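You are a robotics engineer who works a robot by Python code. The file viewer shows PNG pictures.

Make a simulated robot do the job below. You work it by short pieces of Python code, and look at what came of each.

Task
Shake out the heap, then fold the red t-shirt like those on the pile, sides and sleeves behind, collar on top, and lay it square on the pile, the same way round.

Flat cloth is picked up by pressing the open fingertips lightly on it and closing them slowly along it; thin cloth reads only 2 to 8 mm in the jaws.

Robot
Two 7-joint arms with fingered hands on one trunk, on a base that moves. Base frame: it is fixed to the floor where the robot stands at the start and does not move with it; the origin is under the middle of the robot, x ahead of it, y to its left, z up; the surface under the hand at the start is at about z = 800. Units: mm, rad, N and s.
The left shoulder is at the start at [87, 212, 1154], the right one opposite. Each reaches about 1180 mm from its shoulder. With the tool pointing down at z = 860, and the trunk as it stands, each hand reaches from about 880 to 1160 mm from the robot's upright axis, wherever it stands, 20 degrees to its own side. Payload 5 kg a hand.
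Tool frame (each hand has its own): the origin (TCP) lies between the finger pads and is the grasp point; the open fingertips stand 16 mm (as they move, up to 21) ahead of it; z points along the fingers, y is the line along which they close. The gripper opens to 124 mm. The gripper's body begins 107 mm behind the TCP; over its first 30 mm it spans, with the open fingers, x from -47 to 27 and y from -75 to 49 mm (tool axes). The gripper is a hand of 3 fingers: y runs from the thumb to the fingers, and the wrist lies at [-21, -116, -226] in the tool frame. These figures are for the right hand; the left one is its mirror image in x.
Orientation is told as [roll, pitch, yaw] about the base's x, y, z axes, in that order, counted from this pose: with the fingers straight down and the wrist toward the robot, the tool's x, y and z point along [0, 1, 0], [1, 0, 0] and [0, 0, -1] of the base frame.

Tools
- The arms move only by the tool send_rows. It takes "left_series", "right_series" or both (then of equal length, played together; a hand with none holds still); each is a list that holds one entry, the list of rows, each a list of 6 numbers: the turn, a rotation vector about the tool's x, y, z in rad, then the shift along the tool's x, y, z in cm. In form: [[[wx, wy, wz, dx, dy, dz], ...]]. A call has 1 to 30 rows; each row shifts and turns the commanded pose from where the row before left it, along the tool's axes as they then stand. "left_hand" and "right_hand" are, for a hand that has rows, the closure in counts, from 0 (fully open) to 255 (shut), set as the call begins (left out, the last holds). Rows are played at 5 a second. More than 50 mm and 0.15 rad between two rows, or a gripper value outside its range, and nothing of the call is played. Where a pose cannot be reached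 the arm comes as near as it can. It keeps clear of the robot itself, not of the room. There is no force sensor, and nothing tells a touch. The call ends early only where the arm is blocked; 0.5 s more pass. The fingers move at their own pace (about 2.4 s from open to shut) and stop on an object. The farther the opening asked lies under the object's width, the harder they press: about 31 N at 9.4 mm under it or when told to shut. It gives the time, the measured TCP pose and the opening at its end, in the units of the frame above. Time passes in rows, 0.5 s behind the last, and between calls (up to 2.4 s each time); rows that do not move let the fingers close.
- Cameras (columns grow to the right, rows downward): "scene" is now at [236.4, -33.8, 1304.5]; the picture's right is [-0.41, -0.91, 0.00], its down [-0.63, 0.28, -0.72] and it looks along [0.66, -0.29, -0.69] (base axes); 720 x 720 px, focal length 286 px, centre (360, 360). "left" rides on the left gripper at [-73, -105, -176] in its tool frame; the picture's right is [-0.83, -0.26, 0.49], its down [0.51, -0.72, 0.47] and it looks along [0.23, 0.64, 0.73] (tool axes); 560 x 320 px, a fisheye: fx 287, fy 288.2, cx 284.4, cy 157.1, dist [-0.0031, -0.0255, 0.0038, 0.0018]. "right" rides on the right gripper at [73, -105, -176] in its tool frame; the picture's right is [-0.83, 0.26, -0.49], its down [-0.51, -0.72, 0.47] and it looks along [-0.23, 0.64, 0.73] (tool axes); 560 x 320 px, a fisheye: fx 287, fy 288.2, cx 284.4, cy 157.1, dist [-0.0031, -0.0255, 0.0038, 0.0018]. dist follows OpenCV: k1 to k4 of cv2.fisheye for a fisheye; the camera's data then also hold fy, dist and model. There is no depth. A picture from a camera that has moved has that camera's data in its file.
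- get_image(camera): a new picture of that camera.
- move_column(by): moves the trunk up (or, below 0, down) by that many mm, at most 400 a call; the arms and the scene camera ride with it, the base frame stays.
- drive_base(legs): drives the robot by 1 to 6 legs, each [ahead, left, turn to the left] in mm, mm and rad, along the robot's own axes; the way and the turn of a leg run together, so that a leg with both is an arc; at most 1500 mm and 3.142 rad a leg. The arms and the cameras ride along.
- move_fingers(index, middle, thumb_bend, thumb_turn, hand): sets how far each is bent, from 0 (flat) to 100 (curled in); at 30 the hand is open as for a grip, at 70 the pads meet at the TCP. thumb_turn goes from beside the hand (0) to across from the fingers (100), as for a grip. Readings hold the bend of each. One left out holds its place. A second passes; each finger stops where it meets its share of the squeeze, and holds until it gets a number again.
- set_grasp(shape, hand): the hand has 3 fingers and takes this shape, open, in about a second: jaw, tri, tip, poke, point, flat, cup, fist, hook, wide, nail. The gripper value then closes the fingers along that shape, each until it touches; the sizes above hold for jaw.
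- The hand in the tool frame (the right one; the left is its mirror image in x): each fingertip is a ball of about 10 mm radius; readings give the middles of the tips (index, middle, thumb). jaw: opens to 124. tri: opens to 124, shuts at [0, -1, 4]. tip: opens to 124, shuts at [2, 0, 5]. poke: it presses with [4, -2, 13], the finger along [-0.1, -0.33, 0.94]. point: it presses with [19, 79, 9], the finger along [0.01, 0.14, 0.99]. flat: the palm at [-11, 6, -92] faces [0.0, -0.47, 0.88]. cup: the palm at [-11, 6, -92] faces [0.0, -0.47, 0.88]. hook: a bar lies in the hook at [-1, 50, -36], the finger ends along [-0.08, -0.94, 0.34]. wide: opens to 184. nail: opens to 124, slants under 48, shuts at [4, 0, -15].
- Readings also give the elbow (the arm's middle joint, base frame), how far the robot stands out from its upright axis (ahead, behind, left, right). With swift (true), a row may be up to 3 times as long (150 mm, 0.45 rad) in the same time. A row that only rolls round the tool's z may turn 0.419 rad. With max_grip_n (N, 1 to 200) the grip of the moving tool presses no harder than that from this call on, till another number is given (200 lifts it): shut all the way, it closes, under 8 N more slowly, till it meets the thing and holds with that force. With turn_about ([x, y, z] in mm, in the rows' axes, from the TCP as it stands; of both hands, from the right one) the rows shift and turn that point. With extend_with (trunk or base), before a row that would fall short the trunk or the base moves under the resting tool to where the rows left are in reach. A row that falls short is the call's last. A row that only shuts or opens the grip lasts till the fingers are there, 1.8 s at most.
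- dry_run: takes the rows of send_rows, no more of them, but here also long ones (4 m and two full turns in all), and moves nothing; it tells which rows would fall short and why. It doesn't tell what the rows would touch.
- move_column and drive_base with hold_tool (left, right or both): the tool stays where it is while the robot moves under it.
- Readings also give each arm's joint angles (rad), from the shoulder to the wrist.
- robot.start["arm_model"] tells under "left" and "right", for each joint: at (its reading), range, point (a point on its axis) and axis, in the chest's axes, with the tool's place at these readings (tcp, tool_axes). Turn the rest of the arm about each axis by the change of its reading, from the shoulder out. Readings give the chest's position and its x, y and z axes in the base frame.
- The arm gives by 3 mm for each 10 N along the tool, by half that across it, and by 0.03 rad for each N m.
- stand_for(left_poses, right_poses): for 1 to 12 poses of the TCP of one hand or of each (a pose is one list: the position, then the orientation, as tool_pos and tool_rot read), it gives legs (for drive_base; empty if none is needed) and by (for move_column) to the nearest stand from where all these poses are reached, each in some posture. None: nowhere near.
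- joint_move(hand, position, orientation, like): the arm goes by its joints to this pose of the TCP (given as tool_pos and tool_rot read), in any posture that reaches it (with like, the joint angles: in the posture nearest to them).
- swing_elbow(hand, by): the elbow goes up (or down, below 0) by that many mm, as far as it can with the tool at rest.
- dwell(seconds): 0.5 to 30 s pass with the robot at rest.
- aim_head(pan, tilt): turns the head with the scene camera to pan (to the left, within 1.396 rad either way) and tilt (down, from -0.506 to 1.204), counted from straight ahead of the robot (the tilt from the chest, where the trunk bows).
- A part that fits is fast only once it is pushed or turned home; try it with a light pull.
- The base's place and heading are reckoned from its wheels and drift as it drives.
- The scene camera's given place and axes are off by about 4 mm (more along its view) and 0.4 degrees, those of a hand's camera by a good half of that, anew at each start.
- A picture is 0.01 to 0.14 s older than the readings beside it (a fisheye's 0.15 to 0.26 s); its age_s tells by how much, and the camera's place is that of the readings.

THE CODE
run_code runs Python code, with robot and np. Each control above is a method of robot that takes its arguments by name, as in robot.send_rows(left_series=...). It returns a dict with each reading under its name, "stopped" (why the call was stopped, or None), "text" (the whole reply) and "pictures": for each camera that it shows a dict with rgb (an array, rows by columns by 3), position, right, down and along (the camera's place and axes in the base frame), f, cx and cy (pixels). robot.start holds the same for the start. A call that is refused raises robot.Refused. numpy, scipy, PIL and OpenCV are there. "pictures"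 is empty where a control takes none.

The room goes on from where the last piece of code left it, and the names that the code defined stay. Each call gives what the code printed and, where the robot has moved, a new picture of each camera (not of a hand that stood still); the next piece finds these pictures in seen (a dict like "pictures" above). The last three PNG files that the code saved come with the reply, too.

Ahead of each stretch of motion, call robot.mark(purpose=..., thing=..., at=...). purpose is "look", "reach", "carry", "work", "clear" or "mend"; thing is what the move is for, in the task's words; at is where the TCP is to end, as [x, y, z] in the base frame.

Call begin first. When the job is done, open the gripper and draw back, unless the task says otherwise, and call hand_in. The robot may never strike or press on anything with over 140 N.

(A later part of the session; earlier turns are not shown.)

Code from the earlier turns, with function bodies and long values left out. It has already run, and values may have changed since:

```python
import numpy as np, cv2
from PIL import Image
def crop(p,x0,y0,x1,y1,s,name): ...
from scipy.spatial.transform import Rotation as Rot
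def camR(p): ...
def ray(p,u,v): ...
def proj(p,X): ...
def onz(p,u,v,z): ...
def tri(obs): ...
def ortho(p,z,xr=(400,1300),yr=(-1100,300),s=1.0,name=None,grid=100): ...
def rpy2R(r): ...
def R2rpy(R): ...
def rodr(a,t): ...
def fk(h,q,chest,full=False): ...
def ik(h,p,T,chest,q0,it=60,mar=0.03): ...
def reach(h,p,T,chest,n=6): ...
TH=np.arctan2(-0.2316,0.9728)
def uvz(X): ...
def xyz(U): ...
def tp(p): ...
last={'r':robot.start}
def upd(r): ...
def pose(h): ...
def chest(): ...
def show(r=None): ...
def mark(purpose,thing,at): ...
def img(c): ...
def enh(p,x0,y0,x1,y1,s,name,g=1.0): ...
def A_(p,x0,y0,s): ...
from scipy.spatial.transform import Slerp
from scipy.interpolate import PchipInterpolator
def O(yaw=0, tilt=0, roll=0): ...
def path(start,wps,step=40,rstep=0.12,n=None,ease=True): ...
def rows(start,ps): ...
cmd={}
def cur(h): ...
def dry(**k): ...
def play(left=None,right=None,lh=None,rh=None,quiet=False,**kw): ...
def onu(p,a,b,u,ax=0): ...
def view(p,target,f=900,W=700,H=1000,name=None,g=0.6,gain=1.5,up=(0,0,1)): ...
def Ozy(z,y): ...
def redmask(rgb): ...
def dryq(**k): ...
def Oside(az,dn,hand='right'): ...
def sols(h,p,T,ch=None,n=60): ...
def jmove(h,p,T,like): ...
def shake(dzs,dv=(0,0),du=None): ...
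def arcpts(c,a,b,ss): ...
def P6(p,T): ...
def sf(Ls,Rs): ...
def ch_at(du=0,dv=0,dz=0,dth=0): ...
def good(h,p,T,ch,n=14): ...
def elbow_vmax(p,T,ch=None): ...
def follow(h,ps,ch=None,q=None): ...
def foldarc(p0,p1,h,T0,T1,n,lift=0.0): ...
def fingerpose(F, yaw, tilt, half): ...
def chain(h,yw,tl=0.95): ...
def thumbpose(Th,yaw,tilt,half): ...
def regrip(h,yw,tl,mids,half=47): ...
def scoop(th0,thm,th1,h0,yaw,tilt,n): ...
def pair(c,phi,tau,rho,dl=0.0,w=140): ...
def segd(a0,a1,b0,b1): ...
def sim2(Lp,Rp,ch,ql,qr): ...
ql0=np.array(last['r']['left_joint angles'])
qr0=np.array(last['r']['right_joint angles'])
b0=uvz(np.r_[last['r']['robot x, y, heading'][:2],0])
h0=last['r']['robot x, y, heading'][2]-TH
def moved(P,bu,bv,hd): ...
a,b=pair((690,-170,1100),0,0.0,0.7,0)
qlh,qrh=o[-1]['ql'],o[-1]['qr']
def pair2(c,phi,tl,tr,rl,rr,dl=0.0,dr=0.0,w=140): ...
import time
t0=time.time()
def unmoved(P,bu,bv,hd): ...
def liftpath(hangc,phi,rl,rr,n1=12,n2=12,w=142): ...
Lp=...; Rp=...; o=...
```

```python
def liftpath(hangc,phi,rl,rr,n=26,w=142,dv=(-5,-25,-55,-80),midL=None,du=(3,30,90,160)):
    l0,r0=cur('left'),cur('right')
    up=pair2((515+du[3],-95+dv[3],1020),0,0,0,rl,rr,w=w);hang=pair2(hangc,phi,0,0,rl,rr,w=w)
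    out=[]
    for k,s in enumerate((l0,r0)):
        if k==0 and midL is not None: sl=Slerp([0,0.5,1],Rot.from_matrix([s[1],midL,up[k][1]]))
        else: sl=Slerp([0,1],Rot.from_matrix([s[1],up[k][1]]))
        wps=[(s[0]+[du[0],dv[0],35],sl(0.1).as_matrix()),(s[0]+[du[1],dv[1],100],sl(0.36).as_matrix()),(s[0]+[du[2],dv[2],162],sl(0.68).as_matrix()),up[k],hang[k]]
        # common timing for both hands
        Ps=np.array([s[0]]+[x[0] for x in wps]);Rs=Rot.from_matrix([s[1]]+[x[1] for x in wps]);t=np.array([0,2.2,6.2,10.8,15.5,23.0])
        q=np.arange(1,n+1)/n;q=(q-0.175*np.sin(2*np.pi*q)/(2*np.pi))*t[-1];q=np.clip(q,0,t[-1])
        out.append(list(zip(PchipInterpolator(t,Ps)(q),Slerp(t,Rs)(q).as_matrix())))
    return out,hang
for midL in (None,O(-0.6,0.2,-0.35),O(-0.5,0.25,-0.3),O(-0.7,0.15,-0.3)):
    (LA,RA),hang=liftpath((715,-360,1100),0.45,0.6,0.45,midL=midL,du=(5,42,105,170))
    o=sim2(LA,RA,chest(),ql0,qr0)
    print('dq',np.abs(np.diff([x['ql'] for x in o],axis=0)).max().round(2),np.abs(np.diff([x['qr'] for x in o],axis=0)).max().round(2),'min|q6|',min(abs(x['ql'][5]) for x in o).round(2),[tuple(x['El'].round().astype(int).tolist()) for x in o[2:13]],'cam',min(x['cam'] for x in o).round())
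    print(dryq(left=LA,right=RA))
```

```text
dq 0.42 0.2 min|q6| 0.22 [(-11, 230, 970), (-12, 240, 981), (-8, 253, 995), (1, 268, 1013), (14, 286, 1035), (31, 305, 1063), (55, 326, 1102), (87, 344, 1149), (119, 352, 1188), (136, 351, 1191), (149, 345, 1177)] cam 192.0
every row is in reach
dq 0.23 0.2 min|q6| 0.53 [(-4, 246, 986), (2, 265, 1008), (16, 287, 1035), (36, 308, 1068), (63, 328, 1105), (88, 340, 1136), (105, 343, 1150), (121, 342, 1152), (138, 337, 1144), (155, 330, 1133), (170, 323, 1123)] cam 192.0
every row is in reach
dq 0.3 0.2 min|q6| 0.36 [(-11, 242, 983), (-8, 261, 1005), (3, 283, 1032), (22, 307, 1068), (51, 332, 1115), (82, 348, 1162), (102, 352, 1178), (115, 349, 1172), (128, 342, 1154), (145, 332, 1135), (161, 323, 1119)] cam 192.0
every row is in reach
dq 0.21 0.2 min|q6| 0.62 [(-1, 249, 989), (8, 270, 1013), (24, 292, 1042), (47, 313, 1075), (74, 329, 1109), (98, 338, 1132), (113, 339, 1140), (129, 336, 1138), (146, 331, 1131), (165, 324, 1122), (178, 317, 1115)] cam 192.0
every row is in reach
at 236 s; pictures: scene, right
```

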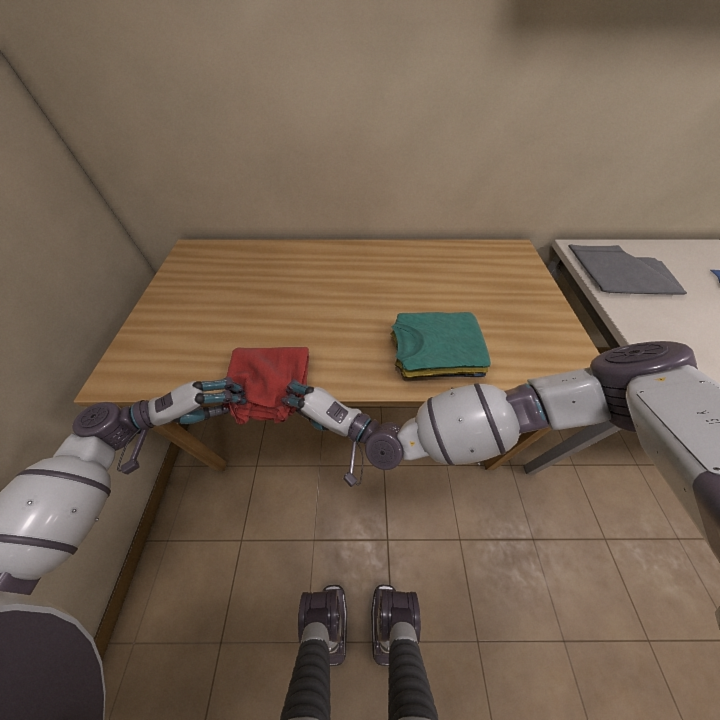

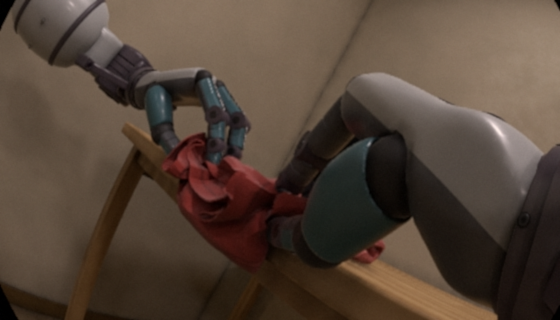

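```python
(LA,RA),hang=liftpath((715,-360,1100),0.45,0.6,0.45,midL=O(-0.7,0.15,-0.3),du=(5,42,105,170),dv=(-3,-18,-42,-70))
mark('carry','red t-shirt',(hang[0][0]+hang[1][0])/2)
r=play(left=LA[:9],right=RA[:9])
S=img('scene');L=img('left');R=img('right')
c=(pose('left')[0]+pose('right')[0])/2
VL=view(L,c+[0,20,-20],f=600,W=1000,H=700,name='vl.png',gain=1.3)
VR=view(R,c+[0,-20,-20],f=600,W=1000,H=700,name='vr.png',gain=1.3)
enh(S,190,290,350,420,6,'s.png')
```

```text
t 238.7 stopped None base [-64.4, -316.2, -0.247] trunk [-487.0, 76.0]
left [572.5 -49.4 925.9] [-0.318 -0.299 -0.689] w 11.5 elbow [ 109.  339. 1137.] q [0.4, 1.246, -0.298, 2.058, 1.772, -0.642, -0.391]
right [ 572.4 -187.5  927.3] [ 0.391 -0.593  0.408] w 0.7 elbow [ 443. -789. 1162.] q [1.634, 0.618, -1.934, 2.199, -0.387, -0.923, 2.03]
at 239 s; pictures: scene, right, left, vl.png, vr.png, s.png
```

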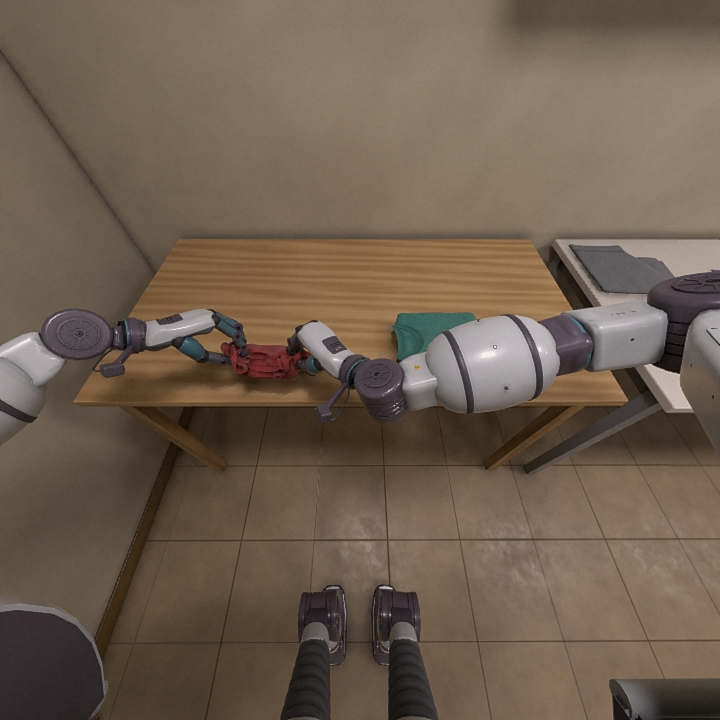

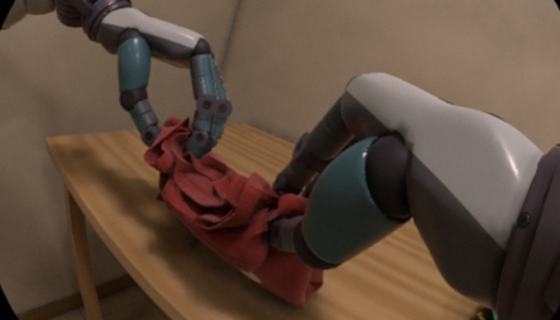

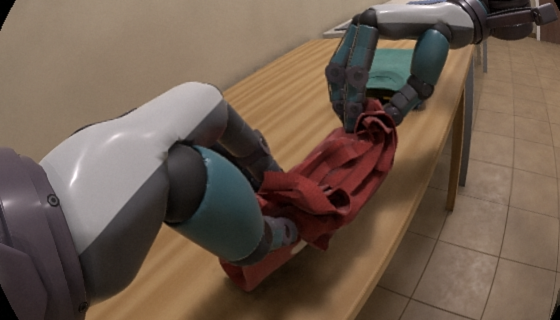

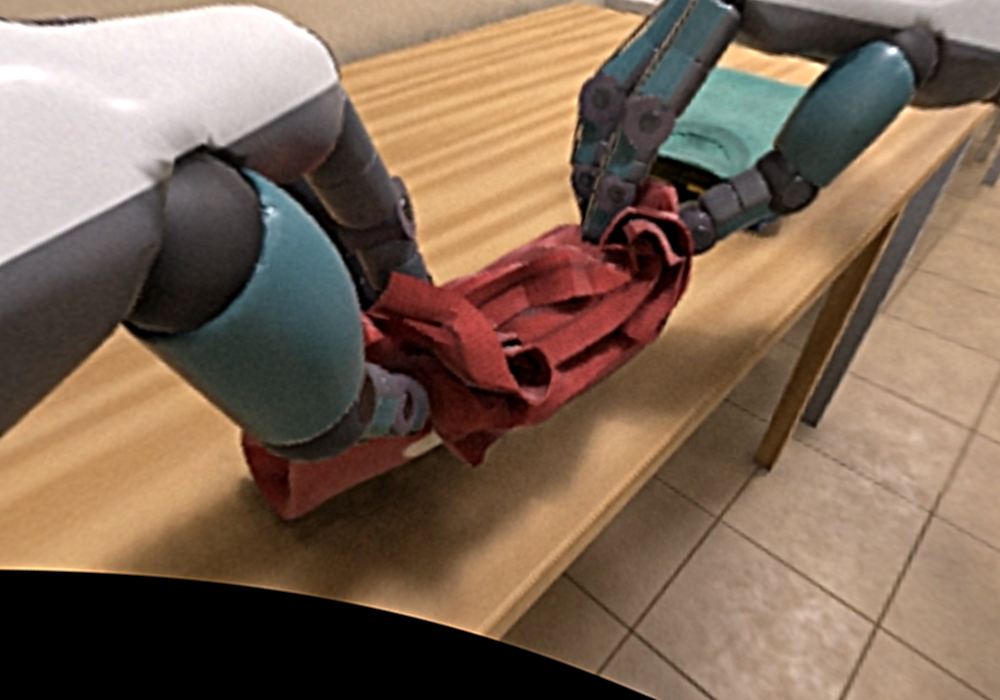

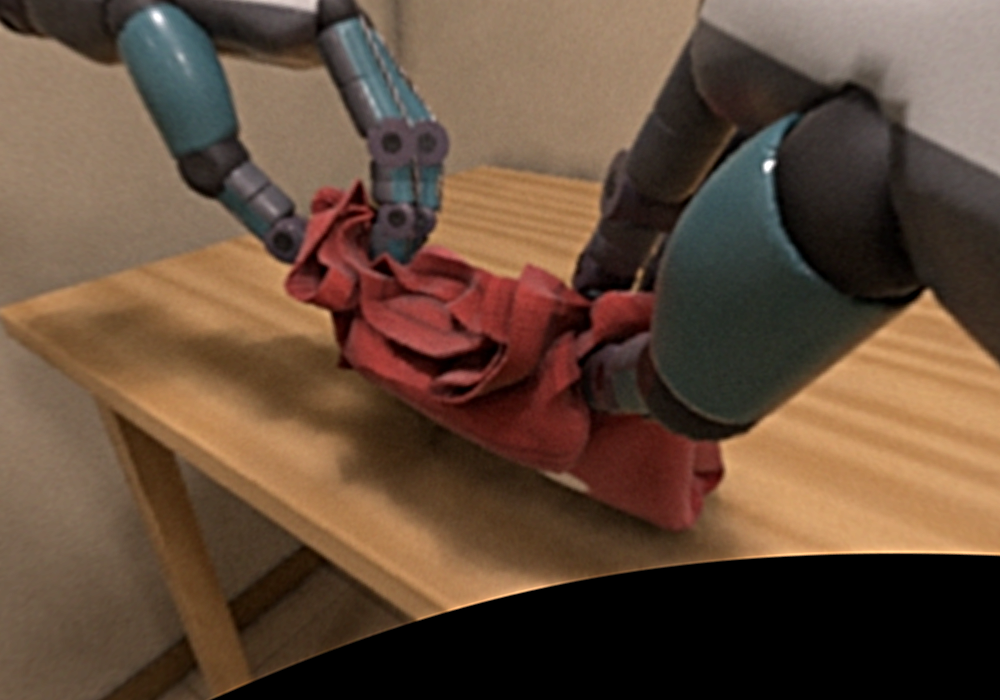

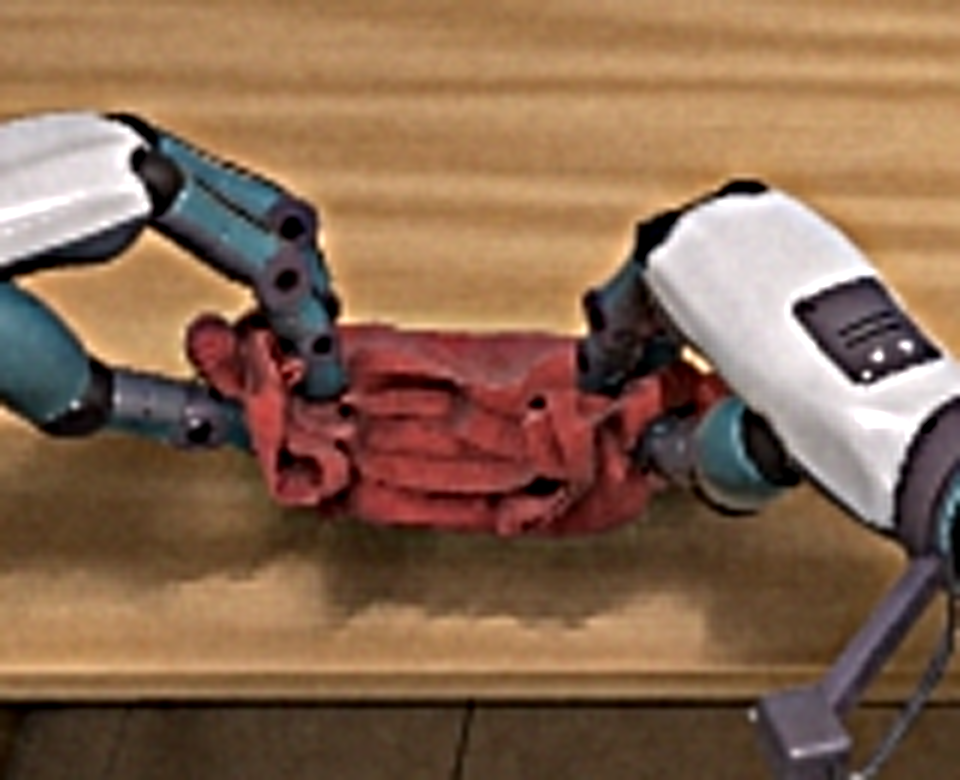

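```python
for z in (0,200,400,600): print(z,onz(S,612,682,z).round(),onz(S,715,680,z).round())
enh(S,520,560,720,720,4,'s.png')
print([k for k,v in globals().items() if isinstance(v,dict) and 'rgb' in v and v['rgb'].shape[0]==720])
Image.fromarray(robot.start['pictures']['scene']['rgb']).save('s0.png')
```

```text
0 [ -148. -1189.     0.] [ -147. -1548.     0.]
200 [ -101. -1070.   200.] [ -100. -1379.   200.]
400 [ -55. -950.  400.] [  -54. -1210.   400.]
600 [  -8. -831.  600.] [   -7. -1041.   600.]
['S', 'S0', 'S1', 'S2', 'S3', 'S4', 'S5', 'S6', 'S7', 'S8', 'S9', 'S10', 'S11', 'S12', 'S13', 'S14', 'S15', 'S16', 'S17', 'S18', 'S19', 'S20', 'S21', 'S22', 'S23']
at 239 s; pictures: s.png, s0.png
```

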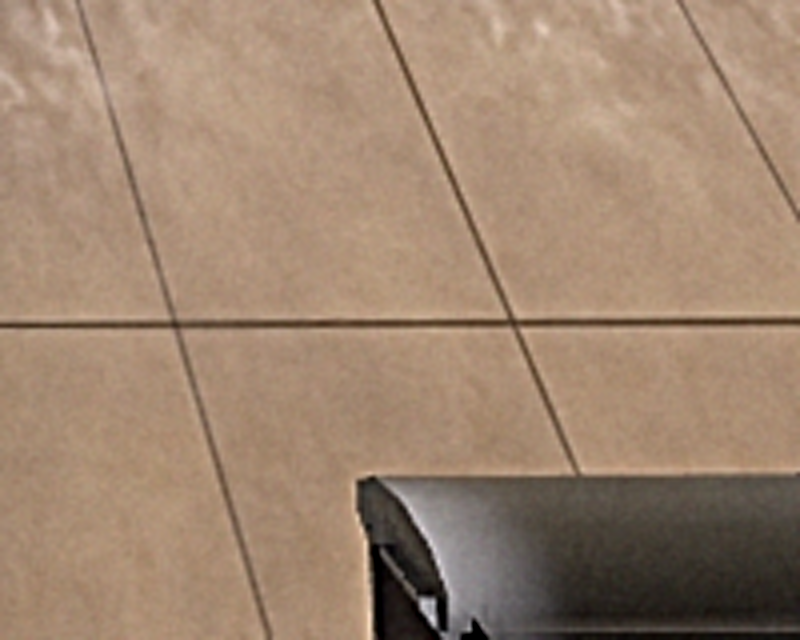

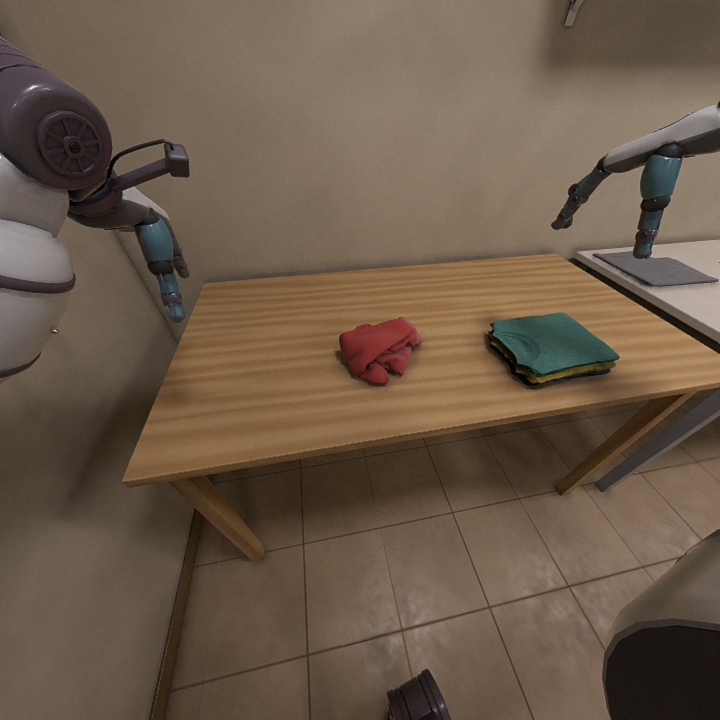

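```python
ims=[]
for k in ['S1','S3','S5','S7','S9','S11','S13','S15','S17','S19','S21','S']:
    p=globals()[k];im=cv2.resize(p['rgb'],(360,360)).copy();cv2.putText(im,k+' '+str(p['position'].round().astype(int)),(3,14),0,0.45,(255,255,0),1);ims.append(im)
Image.fromarray(np.vstack([np.hstack(ims[i:i+4]) for i in (0,4,8)])).save('m.png')
print(fk('right',np.array(last['r']['right_joint angles']),chest(),True)[2].round())
print(onz(S,612,682,1330).round(),onz(S,715,680,1330).round())
```

```text
[[  62. -451. 1299.]
 [  61. -535. 1299.]
 [ 171. -619. 1263.]
 [ 444. -789. 1162.]
 [ 459. -655. 1107.]
 [ 424. -367. 1028.]
 [ 464. -332. 1013.]]
[ 162. -394. 1330.] [ 162. -423. 1330.]
at 239 s; pictures: m.png
```

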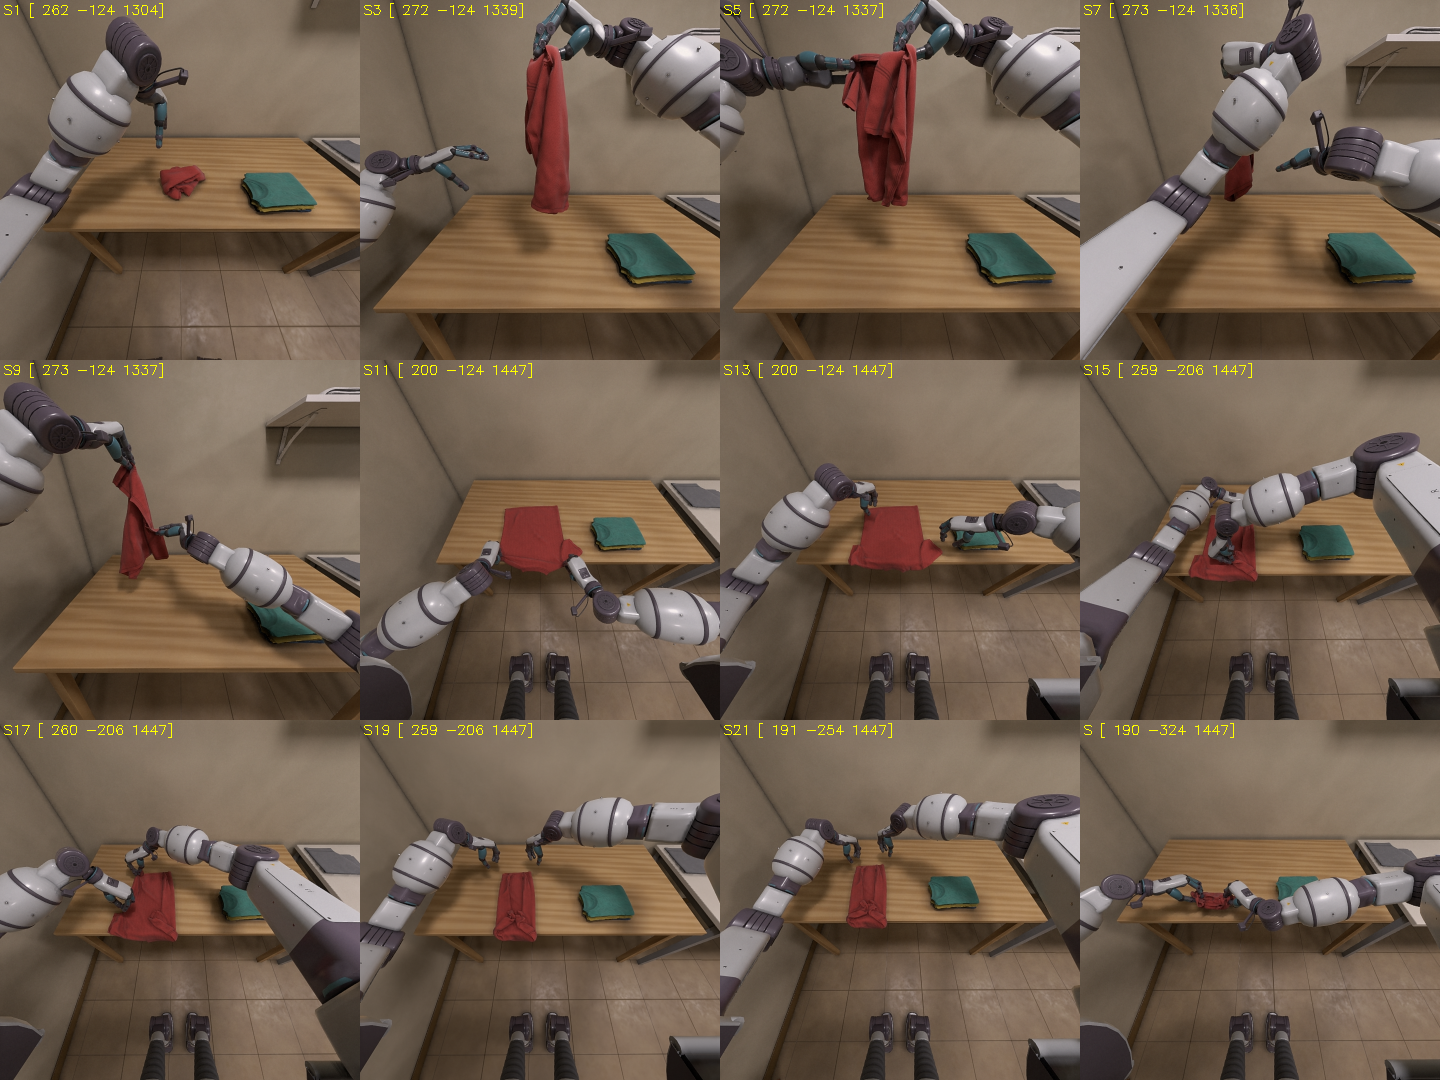

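```python
r=play(left=LA[9:],right=RA[9:])
S=img('scene');L=img('left');R=img('right')
c=(pose('left')[0]+pose('right')[0])/2
VL=view(L,c+[0,0,-60],f=600,W=900,H=800,name='vl.png',gain=1.3)
VR=view(R,c+[0,0,-60],f=600,W=900,H=800,name='vr.png',gain=1.3)
VS=view(S,c+[0,0,-80],f=1500,W=800,H=800,name='s.png',gain=1.3)
```

```text
t 245.1 stopped None base [-64.4, -316.2, -0.247] trunk [-487.0, 76.0]
left [ 686.3 -295.7 1099.4] [-0.604  0.002  0.447] w 9.6 elbow [ 380.  121. 1022.] q [1.152, 0.565, -0.714, 2.239, 0.468, -1.674, 1.644]
right [ 747.  -423.  1099.9] [ 0.455 -0.004  0.449] w 0.0 elbow [ 380. -887. 1360.] q [2.162, 0.885, -1.88, 1.782, 1.819, -0.642, 0.482]
at 245 s; pictures: scene, right, left, vl.png, vr.png, s.png
```

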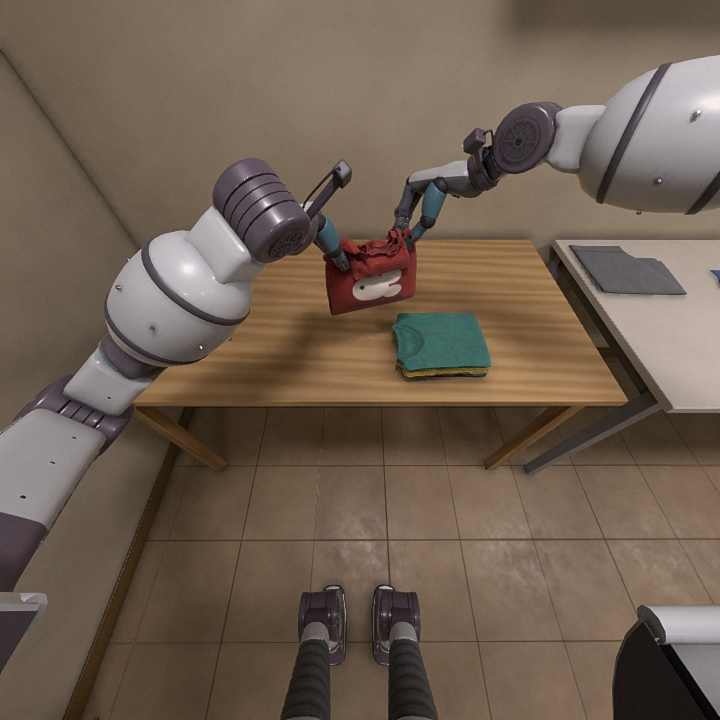

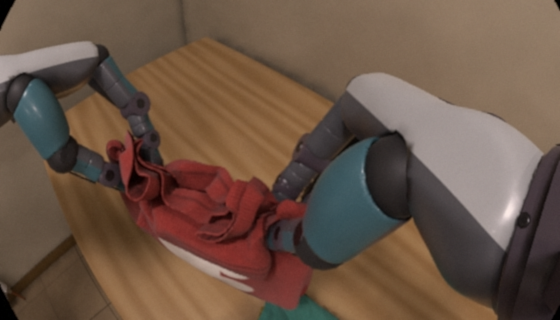

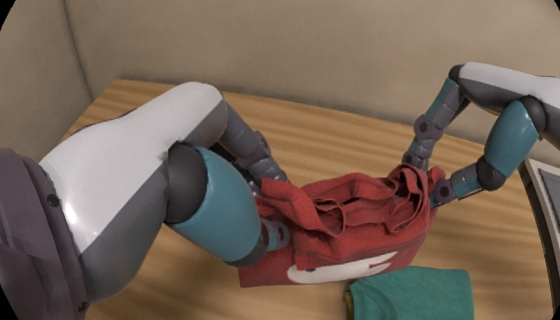

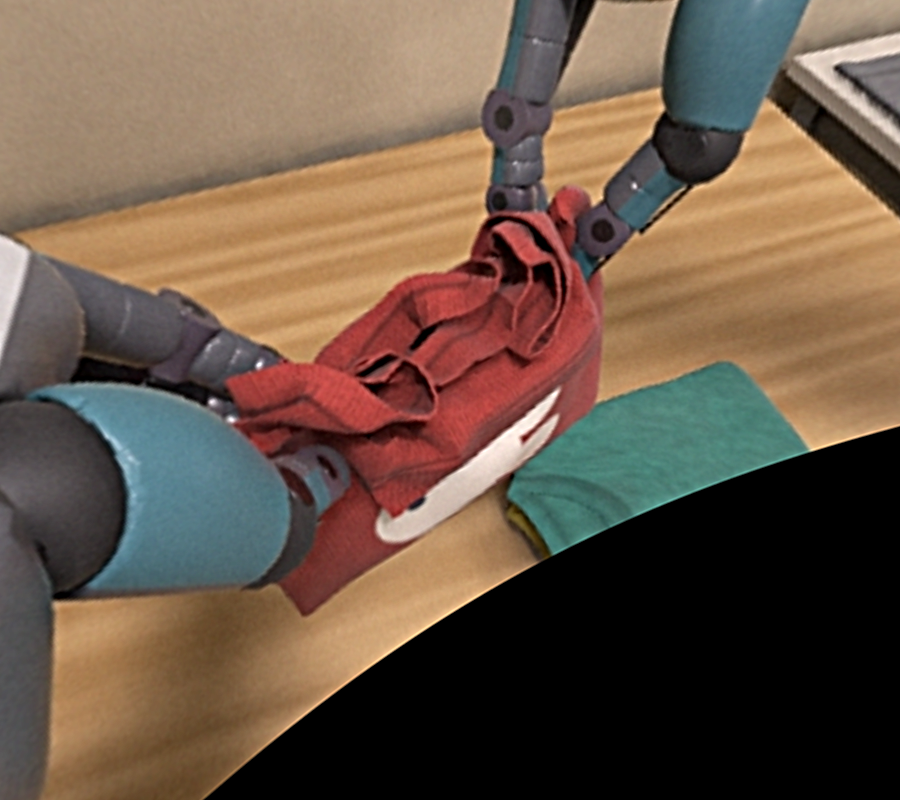

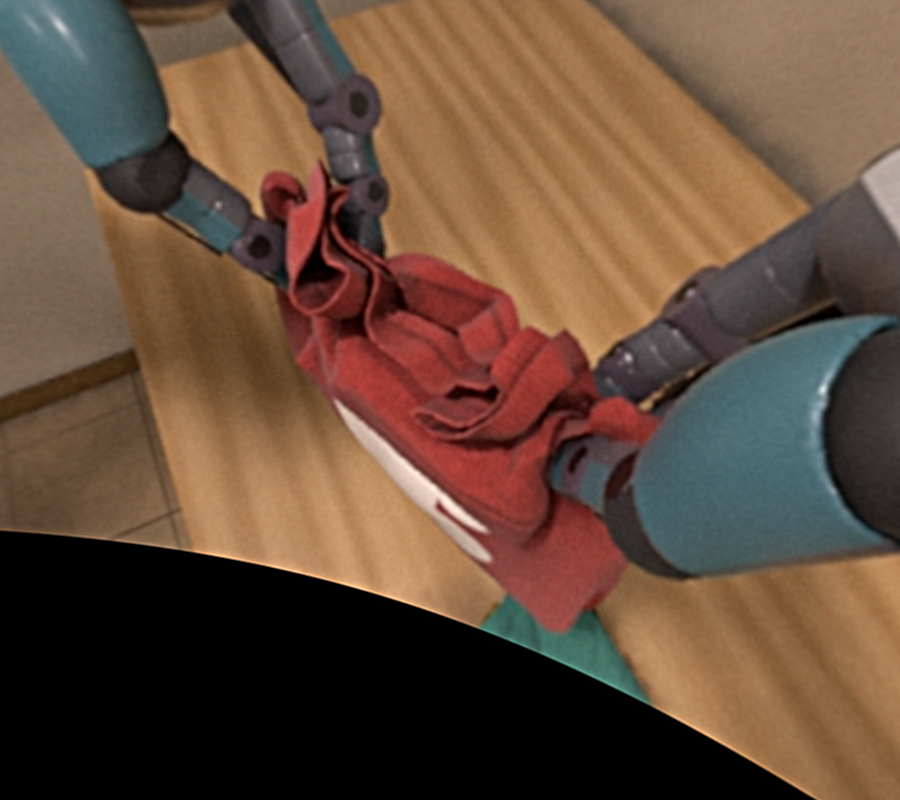

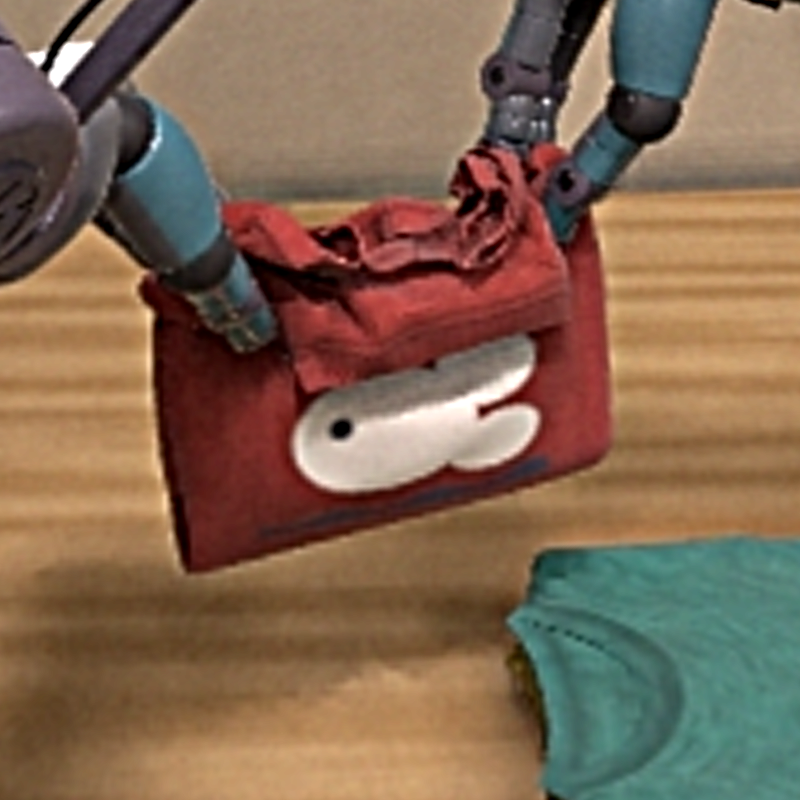

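```python
print(tri([(VS,190,572),(VL,308,613)]))
print(tri([(VS,607,462),(VR,565,630)]))
print(tri([(VS,303,390),(VL,388,515)]))
print(tri([(VS,565,322),(VR,535,533)]))
Sp=S
im=ortho(S,852,(520,860),(-740,-360),s=2.5,name='pile.png',grid=50)
print(last['r']['stands out'])
```

```text
(array([ 663.5, -262. ,  969.8]), [np.float64(0.3), np.float64(0.3)])
(array([ 729.5, -464.8,  963.4]), [np.float64(3.4), np.float64(3.4)])
(array([ 658.6, -314.5, 1073.9]), [np.float64(2.0), np.float64(2.0)])
(array([ 716.4, -434. , 1058.7]), [np.float64(2.1), np.float64(2.1)])
[820.0, 260.0, 540.0, 650.0]
at 245 s; pictures: pile.png
```

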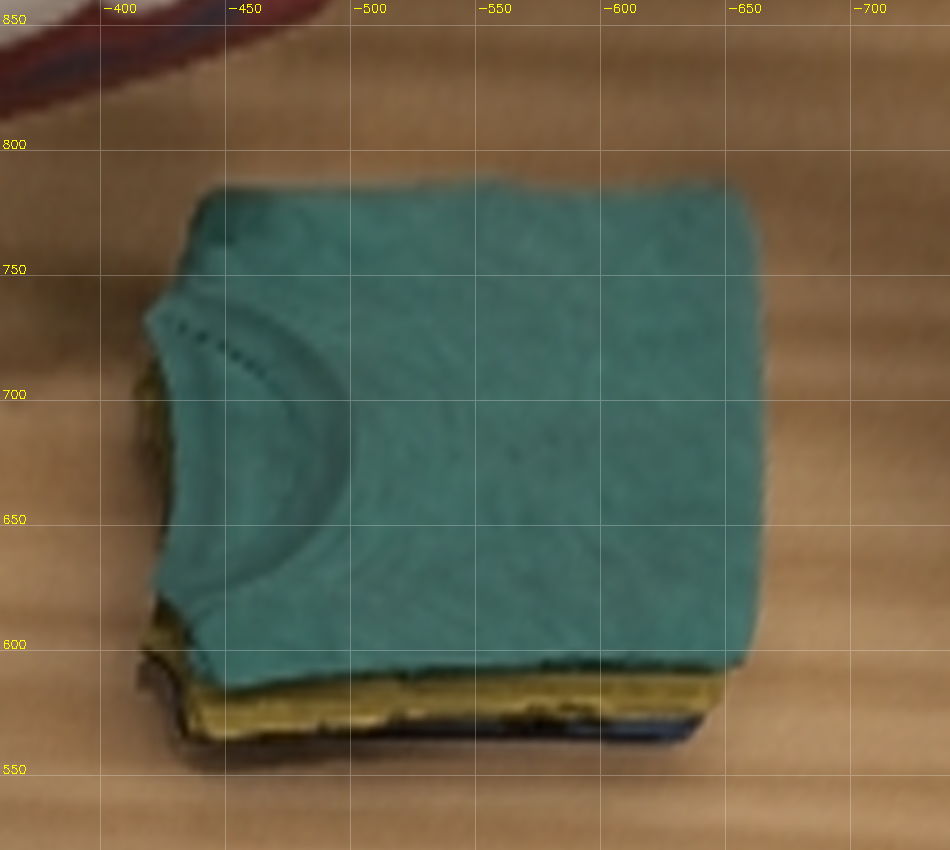

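```python
def arc_leg(bu,bv,hd):
    b=uvz(np.r_[last['r']['robot x, y, heading'][:2],0]);h=last['r']['robot x, y, heading'][2]-TH
    d=(Rot.from_euler('z',-h).as_matrix()@(np.array([bu,bv,0])-b));th=hd-h
    k=(th/2)/np.sin(th/2) if abs(th)>1e-6 else 1
    al=k*Rot.from_euler('z',-th/2).as_matrix()@d
    return [float(al[0]),float(al[1]),float(th)]
leg=arc_leg(120,-1085,1.0);print(leg)
mark('carry','red t-shirt',[535,-515,1100])
r=upd(robot.drive_base(legs=[leg]));cmd.clear();show();print(r['text'][:200])
print(uvz(np.r_[last['r']['robot x, y, heading'][:2],0]),last['r']['robot x, y, heading'][2]-TH)
S=img('scene');L=img('left');R=img('right')
im=ortho(S,852,(480,860),(-740,-360),s=2.5,name='pile.png',grid=50)
```

```text
[-276.41000249991777, -755.2696248716098, 1.0132753489734074]
t 252.5 stopped None base [-127.3, -1078.7, 0.822] trunk [-488.0, 76.0]
left [ 429.2 -470.4 1098.4] [-0.603  0.004  1.517] w 8.9 elbow [ -85. -539. 1022.] q [1.15, 0.567, -0.714, 2.241, 0.469, -1.67, 1.642]
right [ 570.2 -478.1 1099.2] [ 0.454 -0.002  1.518] w 0.0 elbow [  800. -1023.  1360.] q [2.162, 0.885, -1.88, 1.782, 1.817, -0.644, 0.485]
time_s: 252.5
left_tool_pos: [308.6, -557.0, 1098.4]
left_tool_rot: [-0.603, 0.004, 1.283]
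left_width: 8.9
left_shape: jaw
left_bend: [70.0, 61.0, 69.0, 100.0]
left_fingertips: [[-7.7, 12.3, 3.8], [15
[  125.99084071 -1078.85369168     0.        ] 1.0557246510265925
at 253 s; pictures: scene, right, left, pile.png
```

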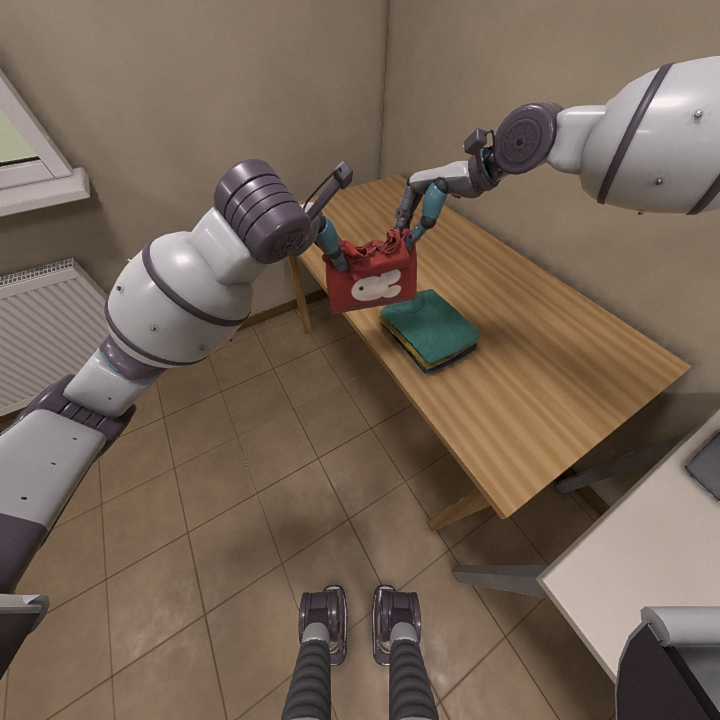

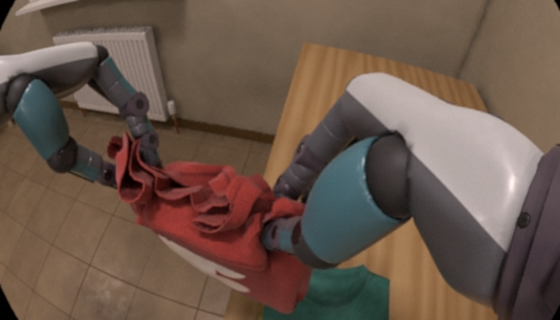

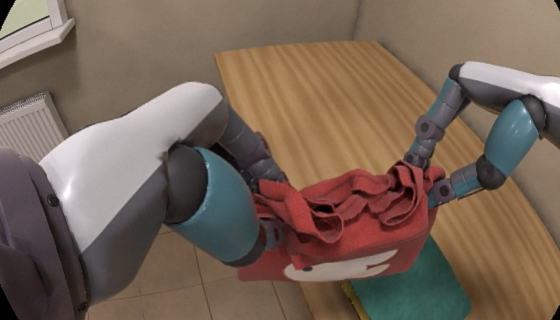

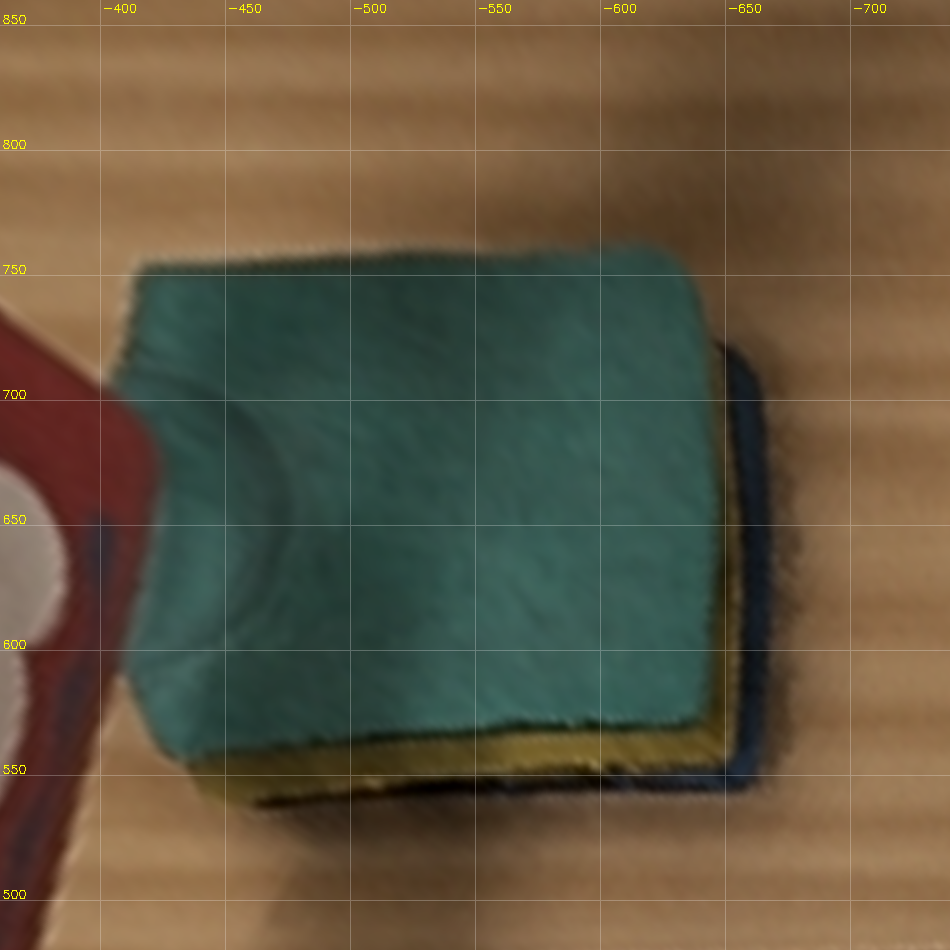

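```python
a1=ortho(S,800,(400,1350),(-1100,450),s=0.7,name=None,grid=100)
a0=ortho(Sp,800,(400,1350),(-1100,450),s=0.7,name=None,grid=100)
Image.fromarray(np.vstack([a0,a1])).save('t.png')
enh(S,360,270,500,390,8,'p1.png');enh(Sp,375,295,505,395,8,'p0.png')
```

```text
at 253 s; pictures: t.png, p1.png, p0.png
```

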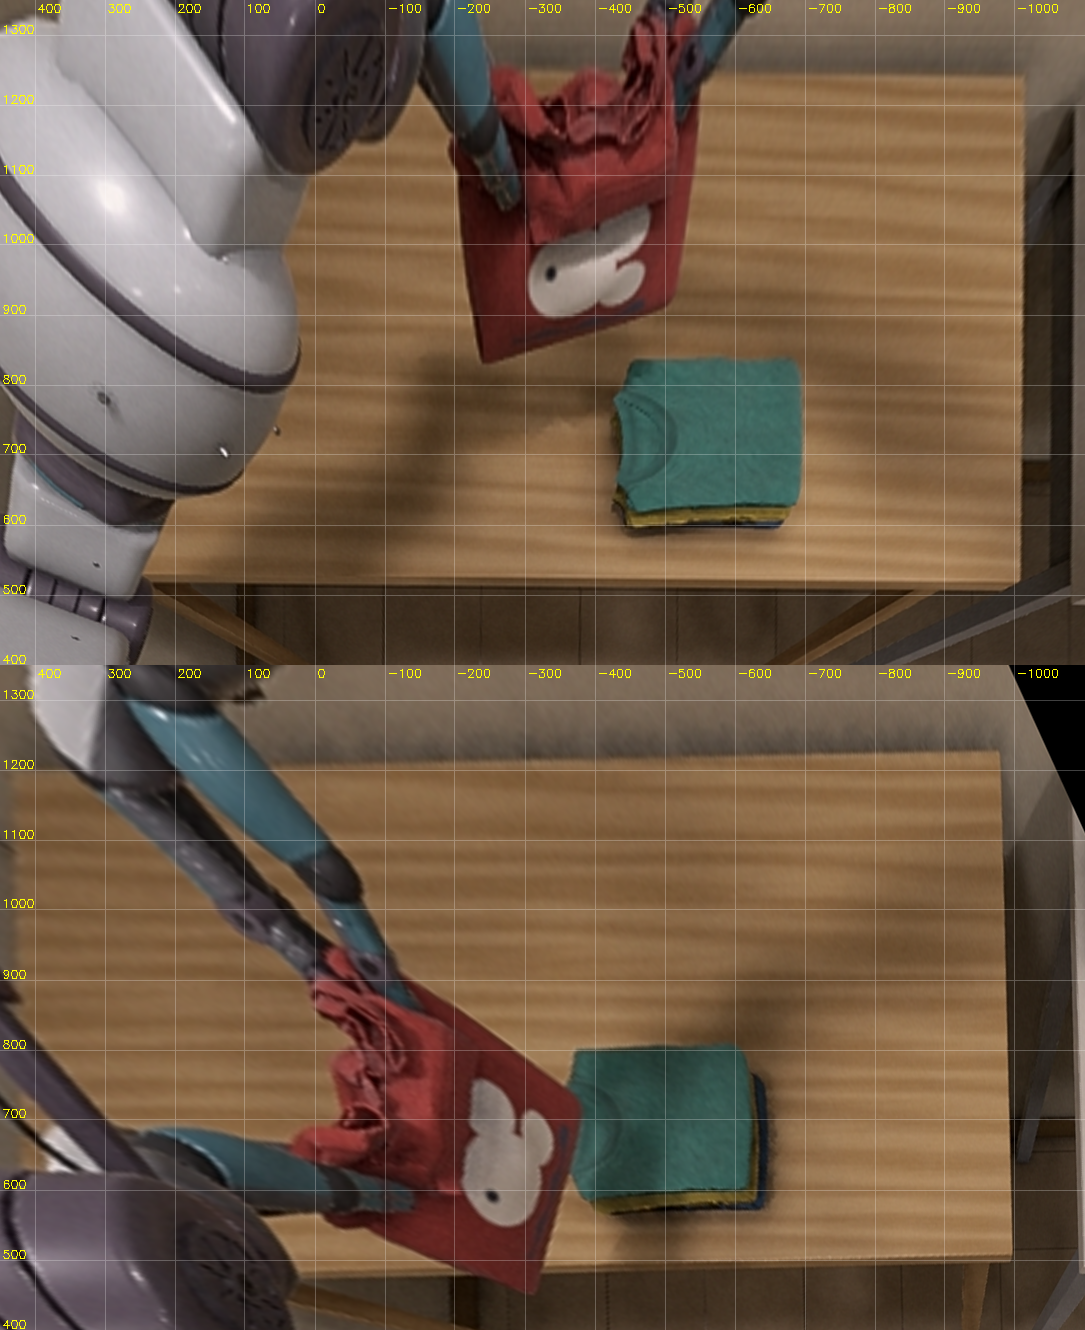

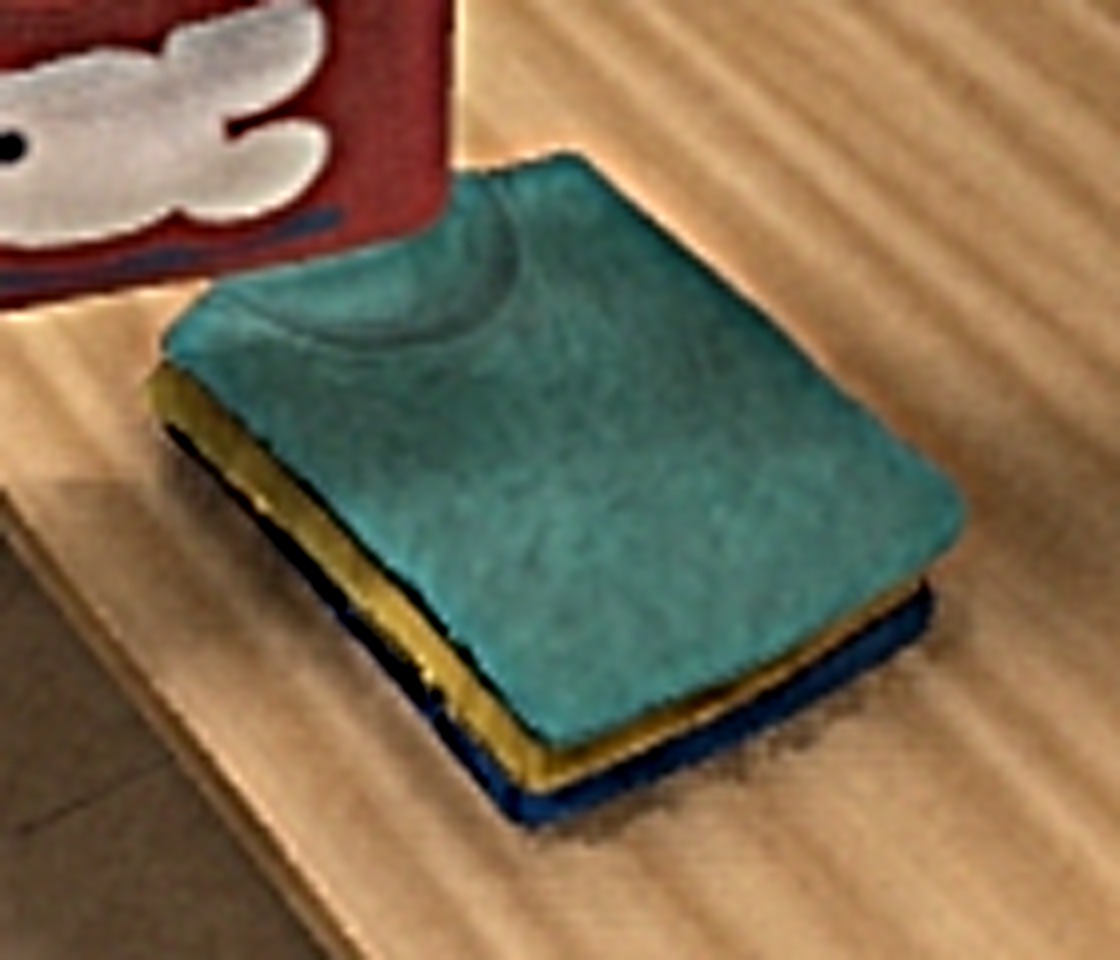

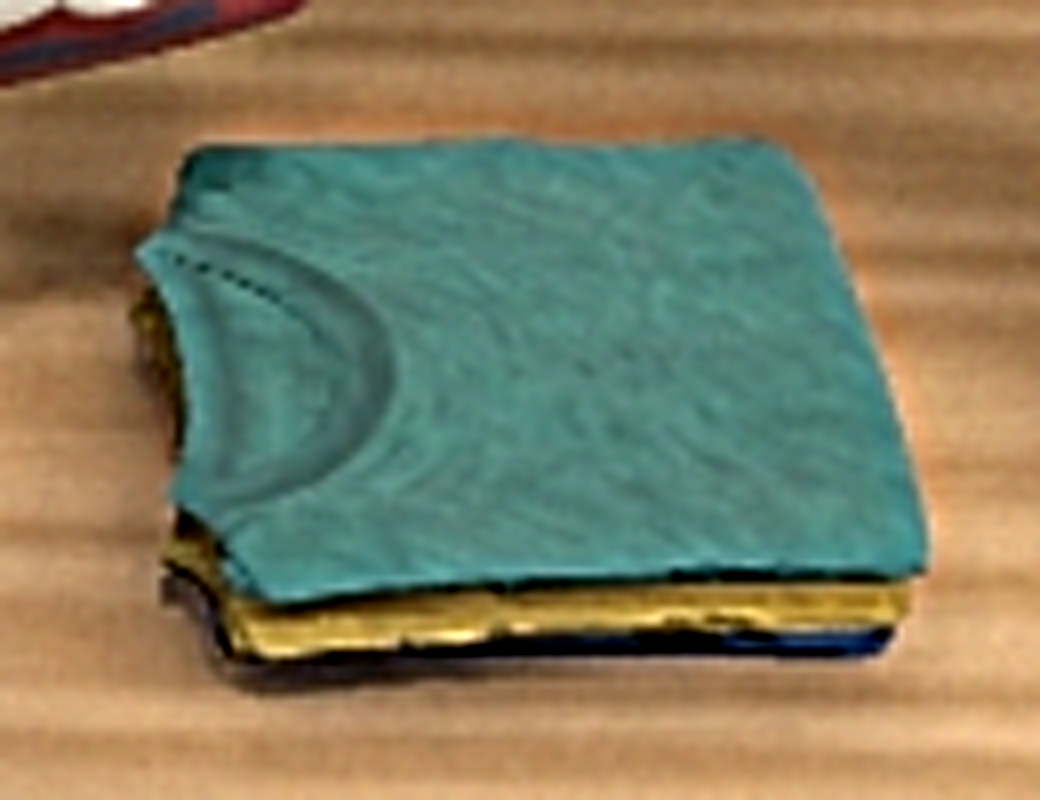

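```python
enh(S,480,490,530,530,12,'c1.png');enh(S,665,345,715,385,12,'c2.png');enh(Sp,600,380,650,420,12,'c3.png');enh(Sp,505,220,555,260,12,'c4.png')
ims=[np.array(Image.open(f'c{i}.png')) for i in (1,2,3,4)]
Image.fromarray(np.vstack([np.hstack(ims[:2]),np.hstack(ims[2:])])).save('c1.png')
import os
for i in (2,3,4): os.remove(f'c{i}.png')
```

```text
at 253 s; pictures: c1.png
```

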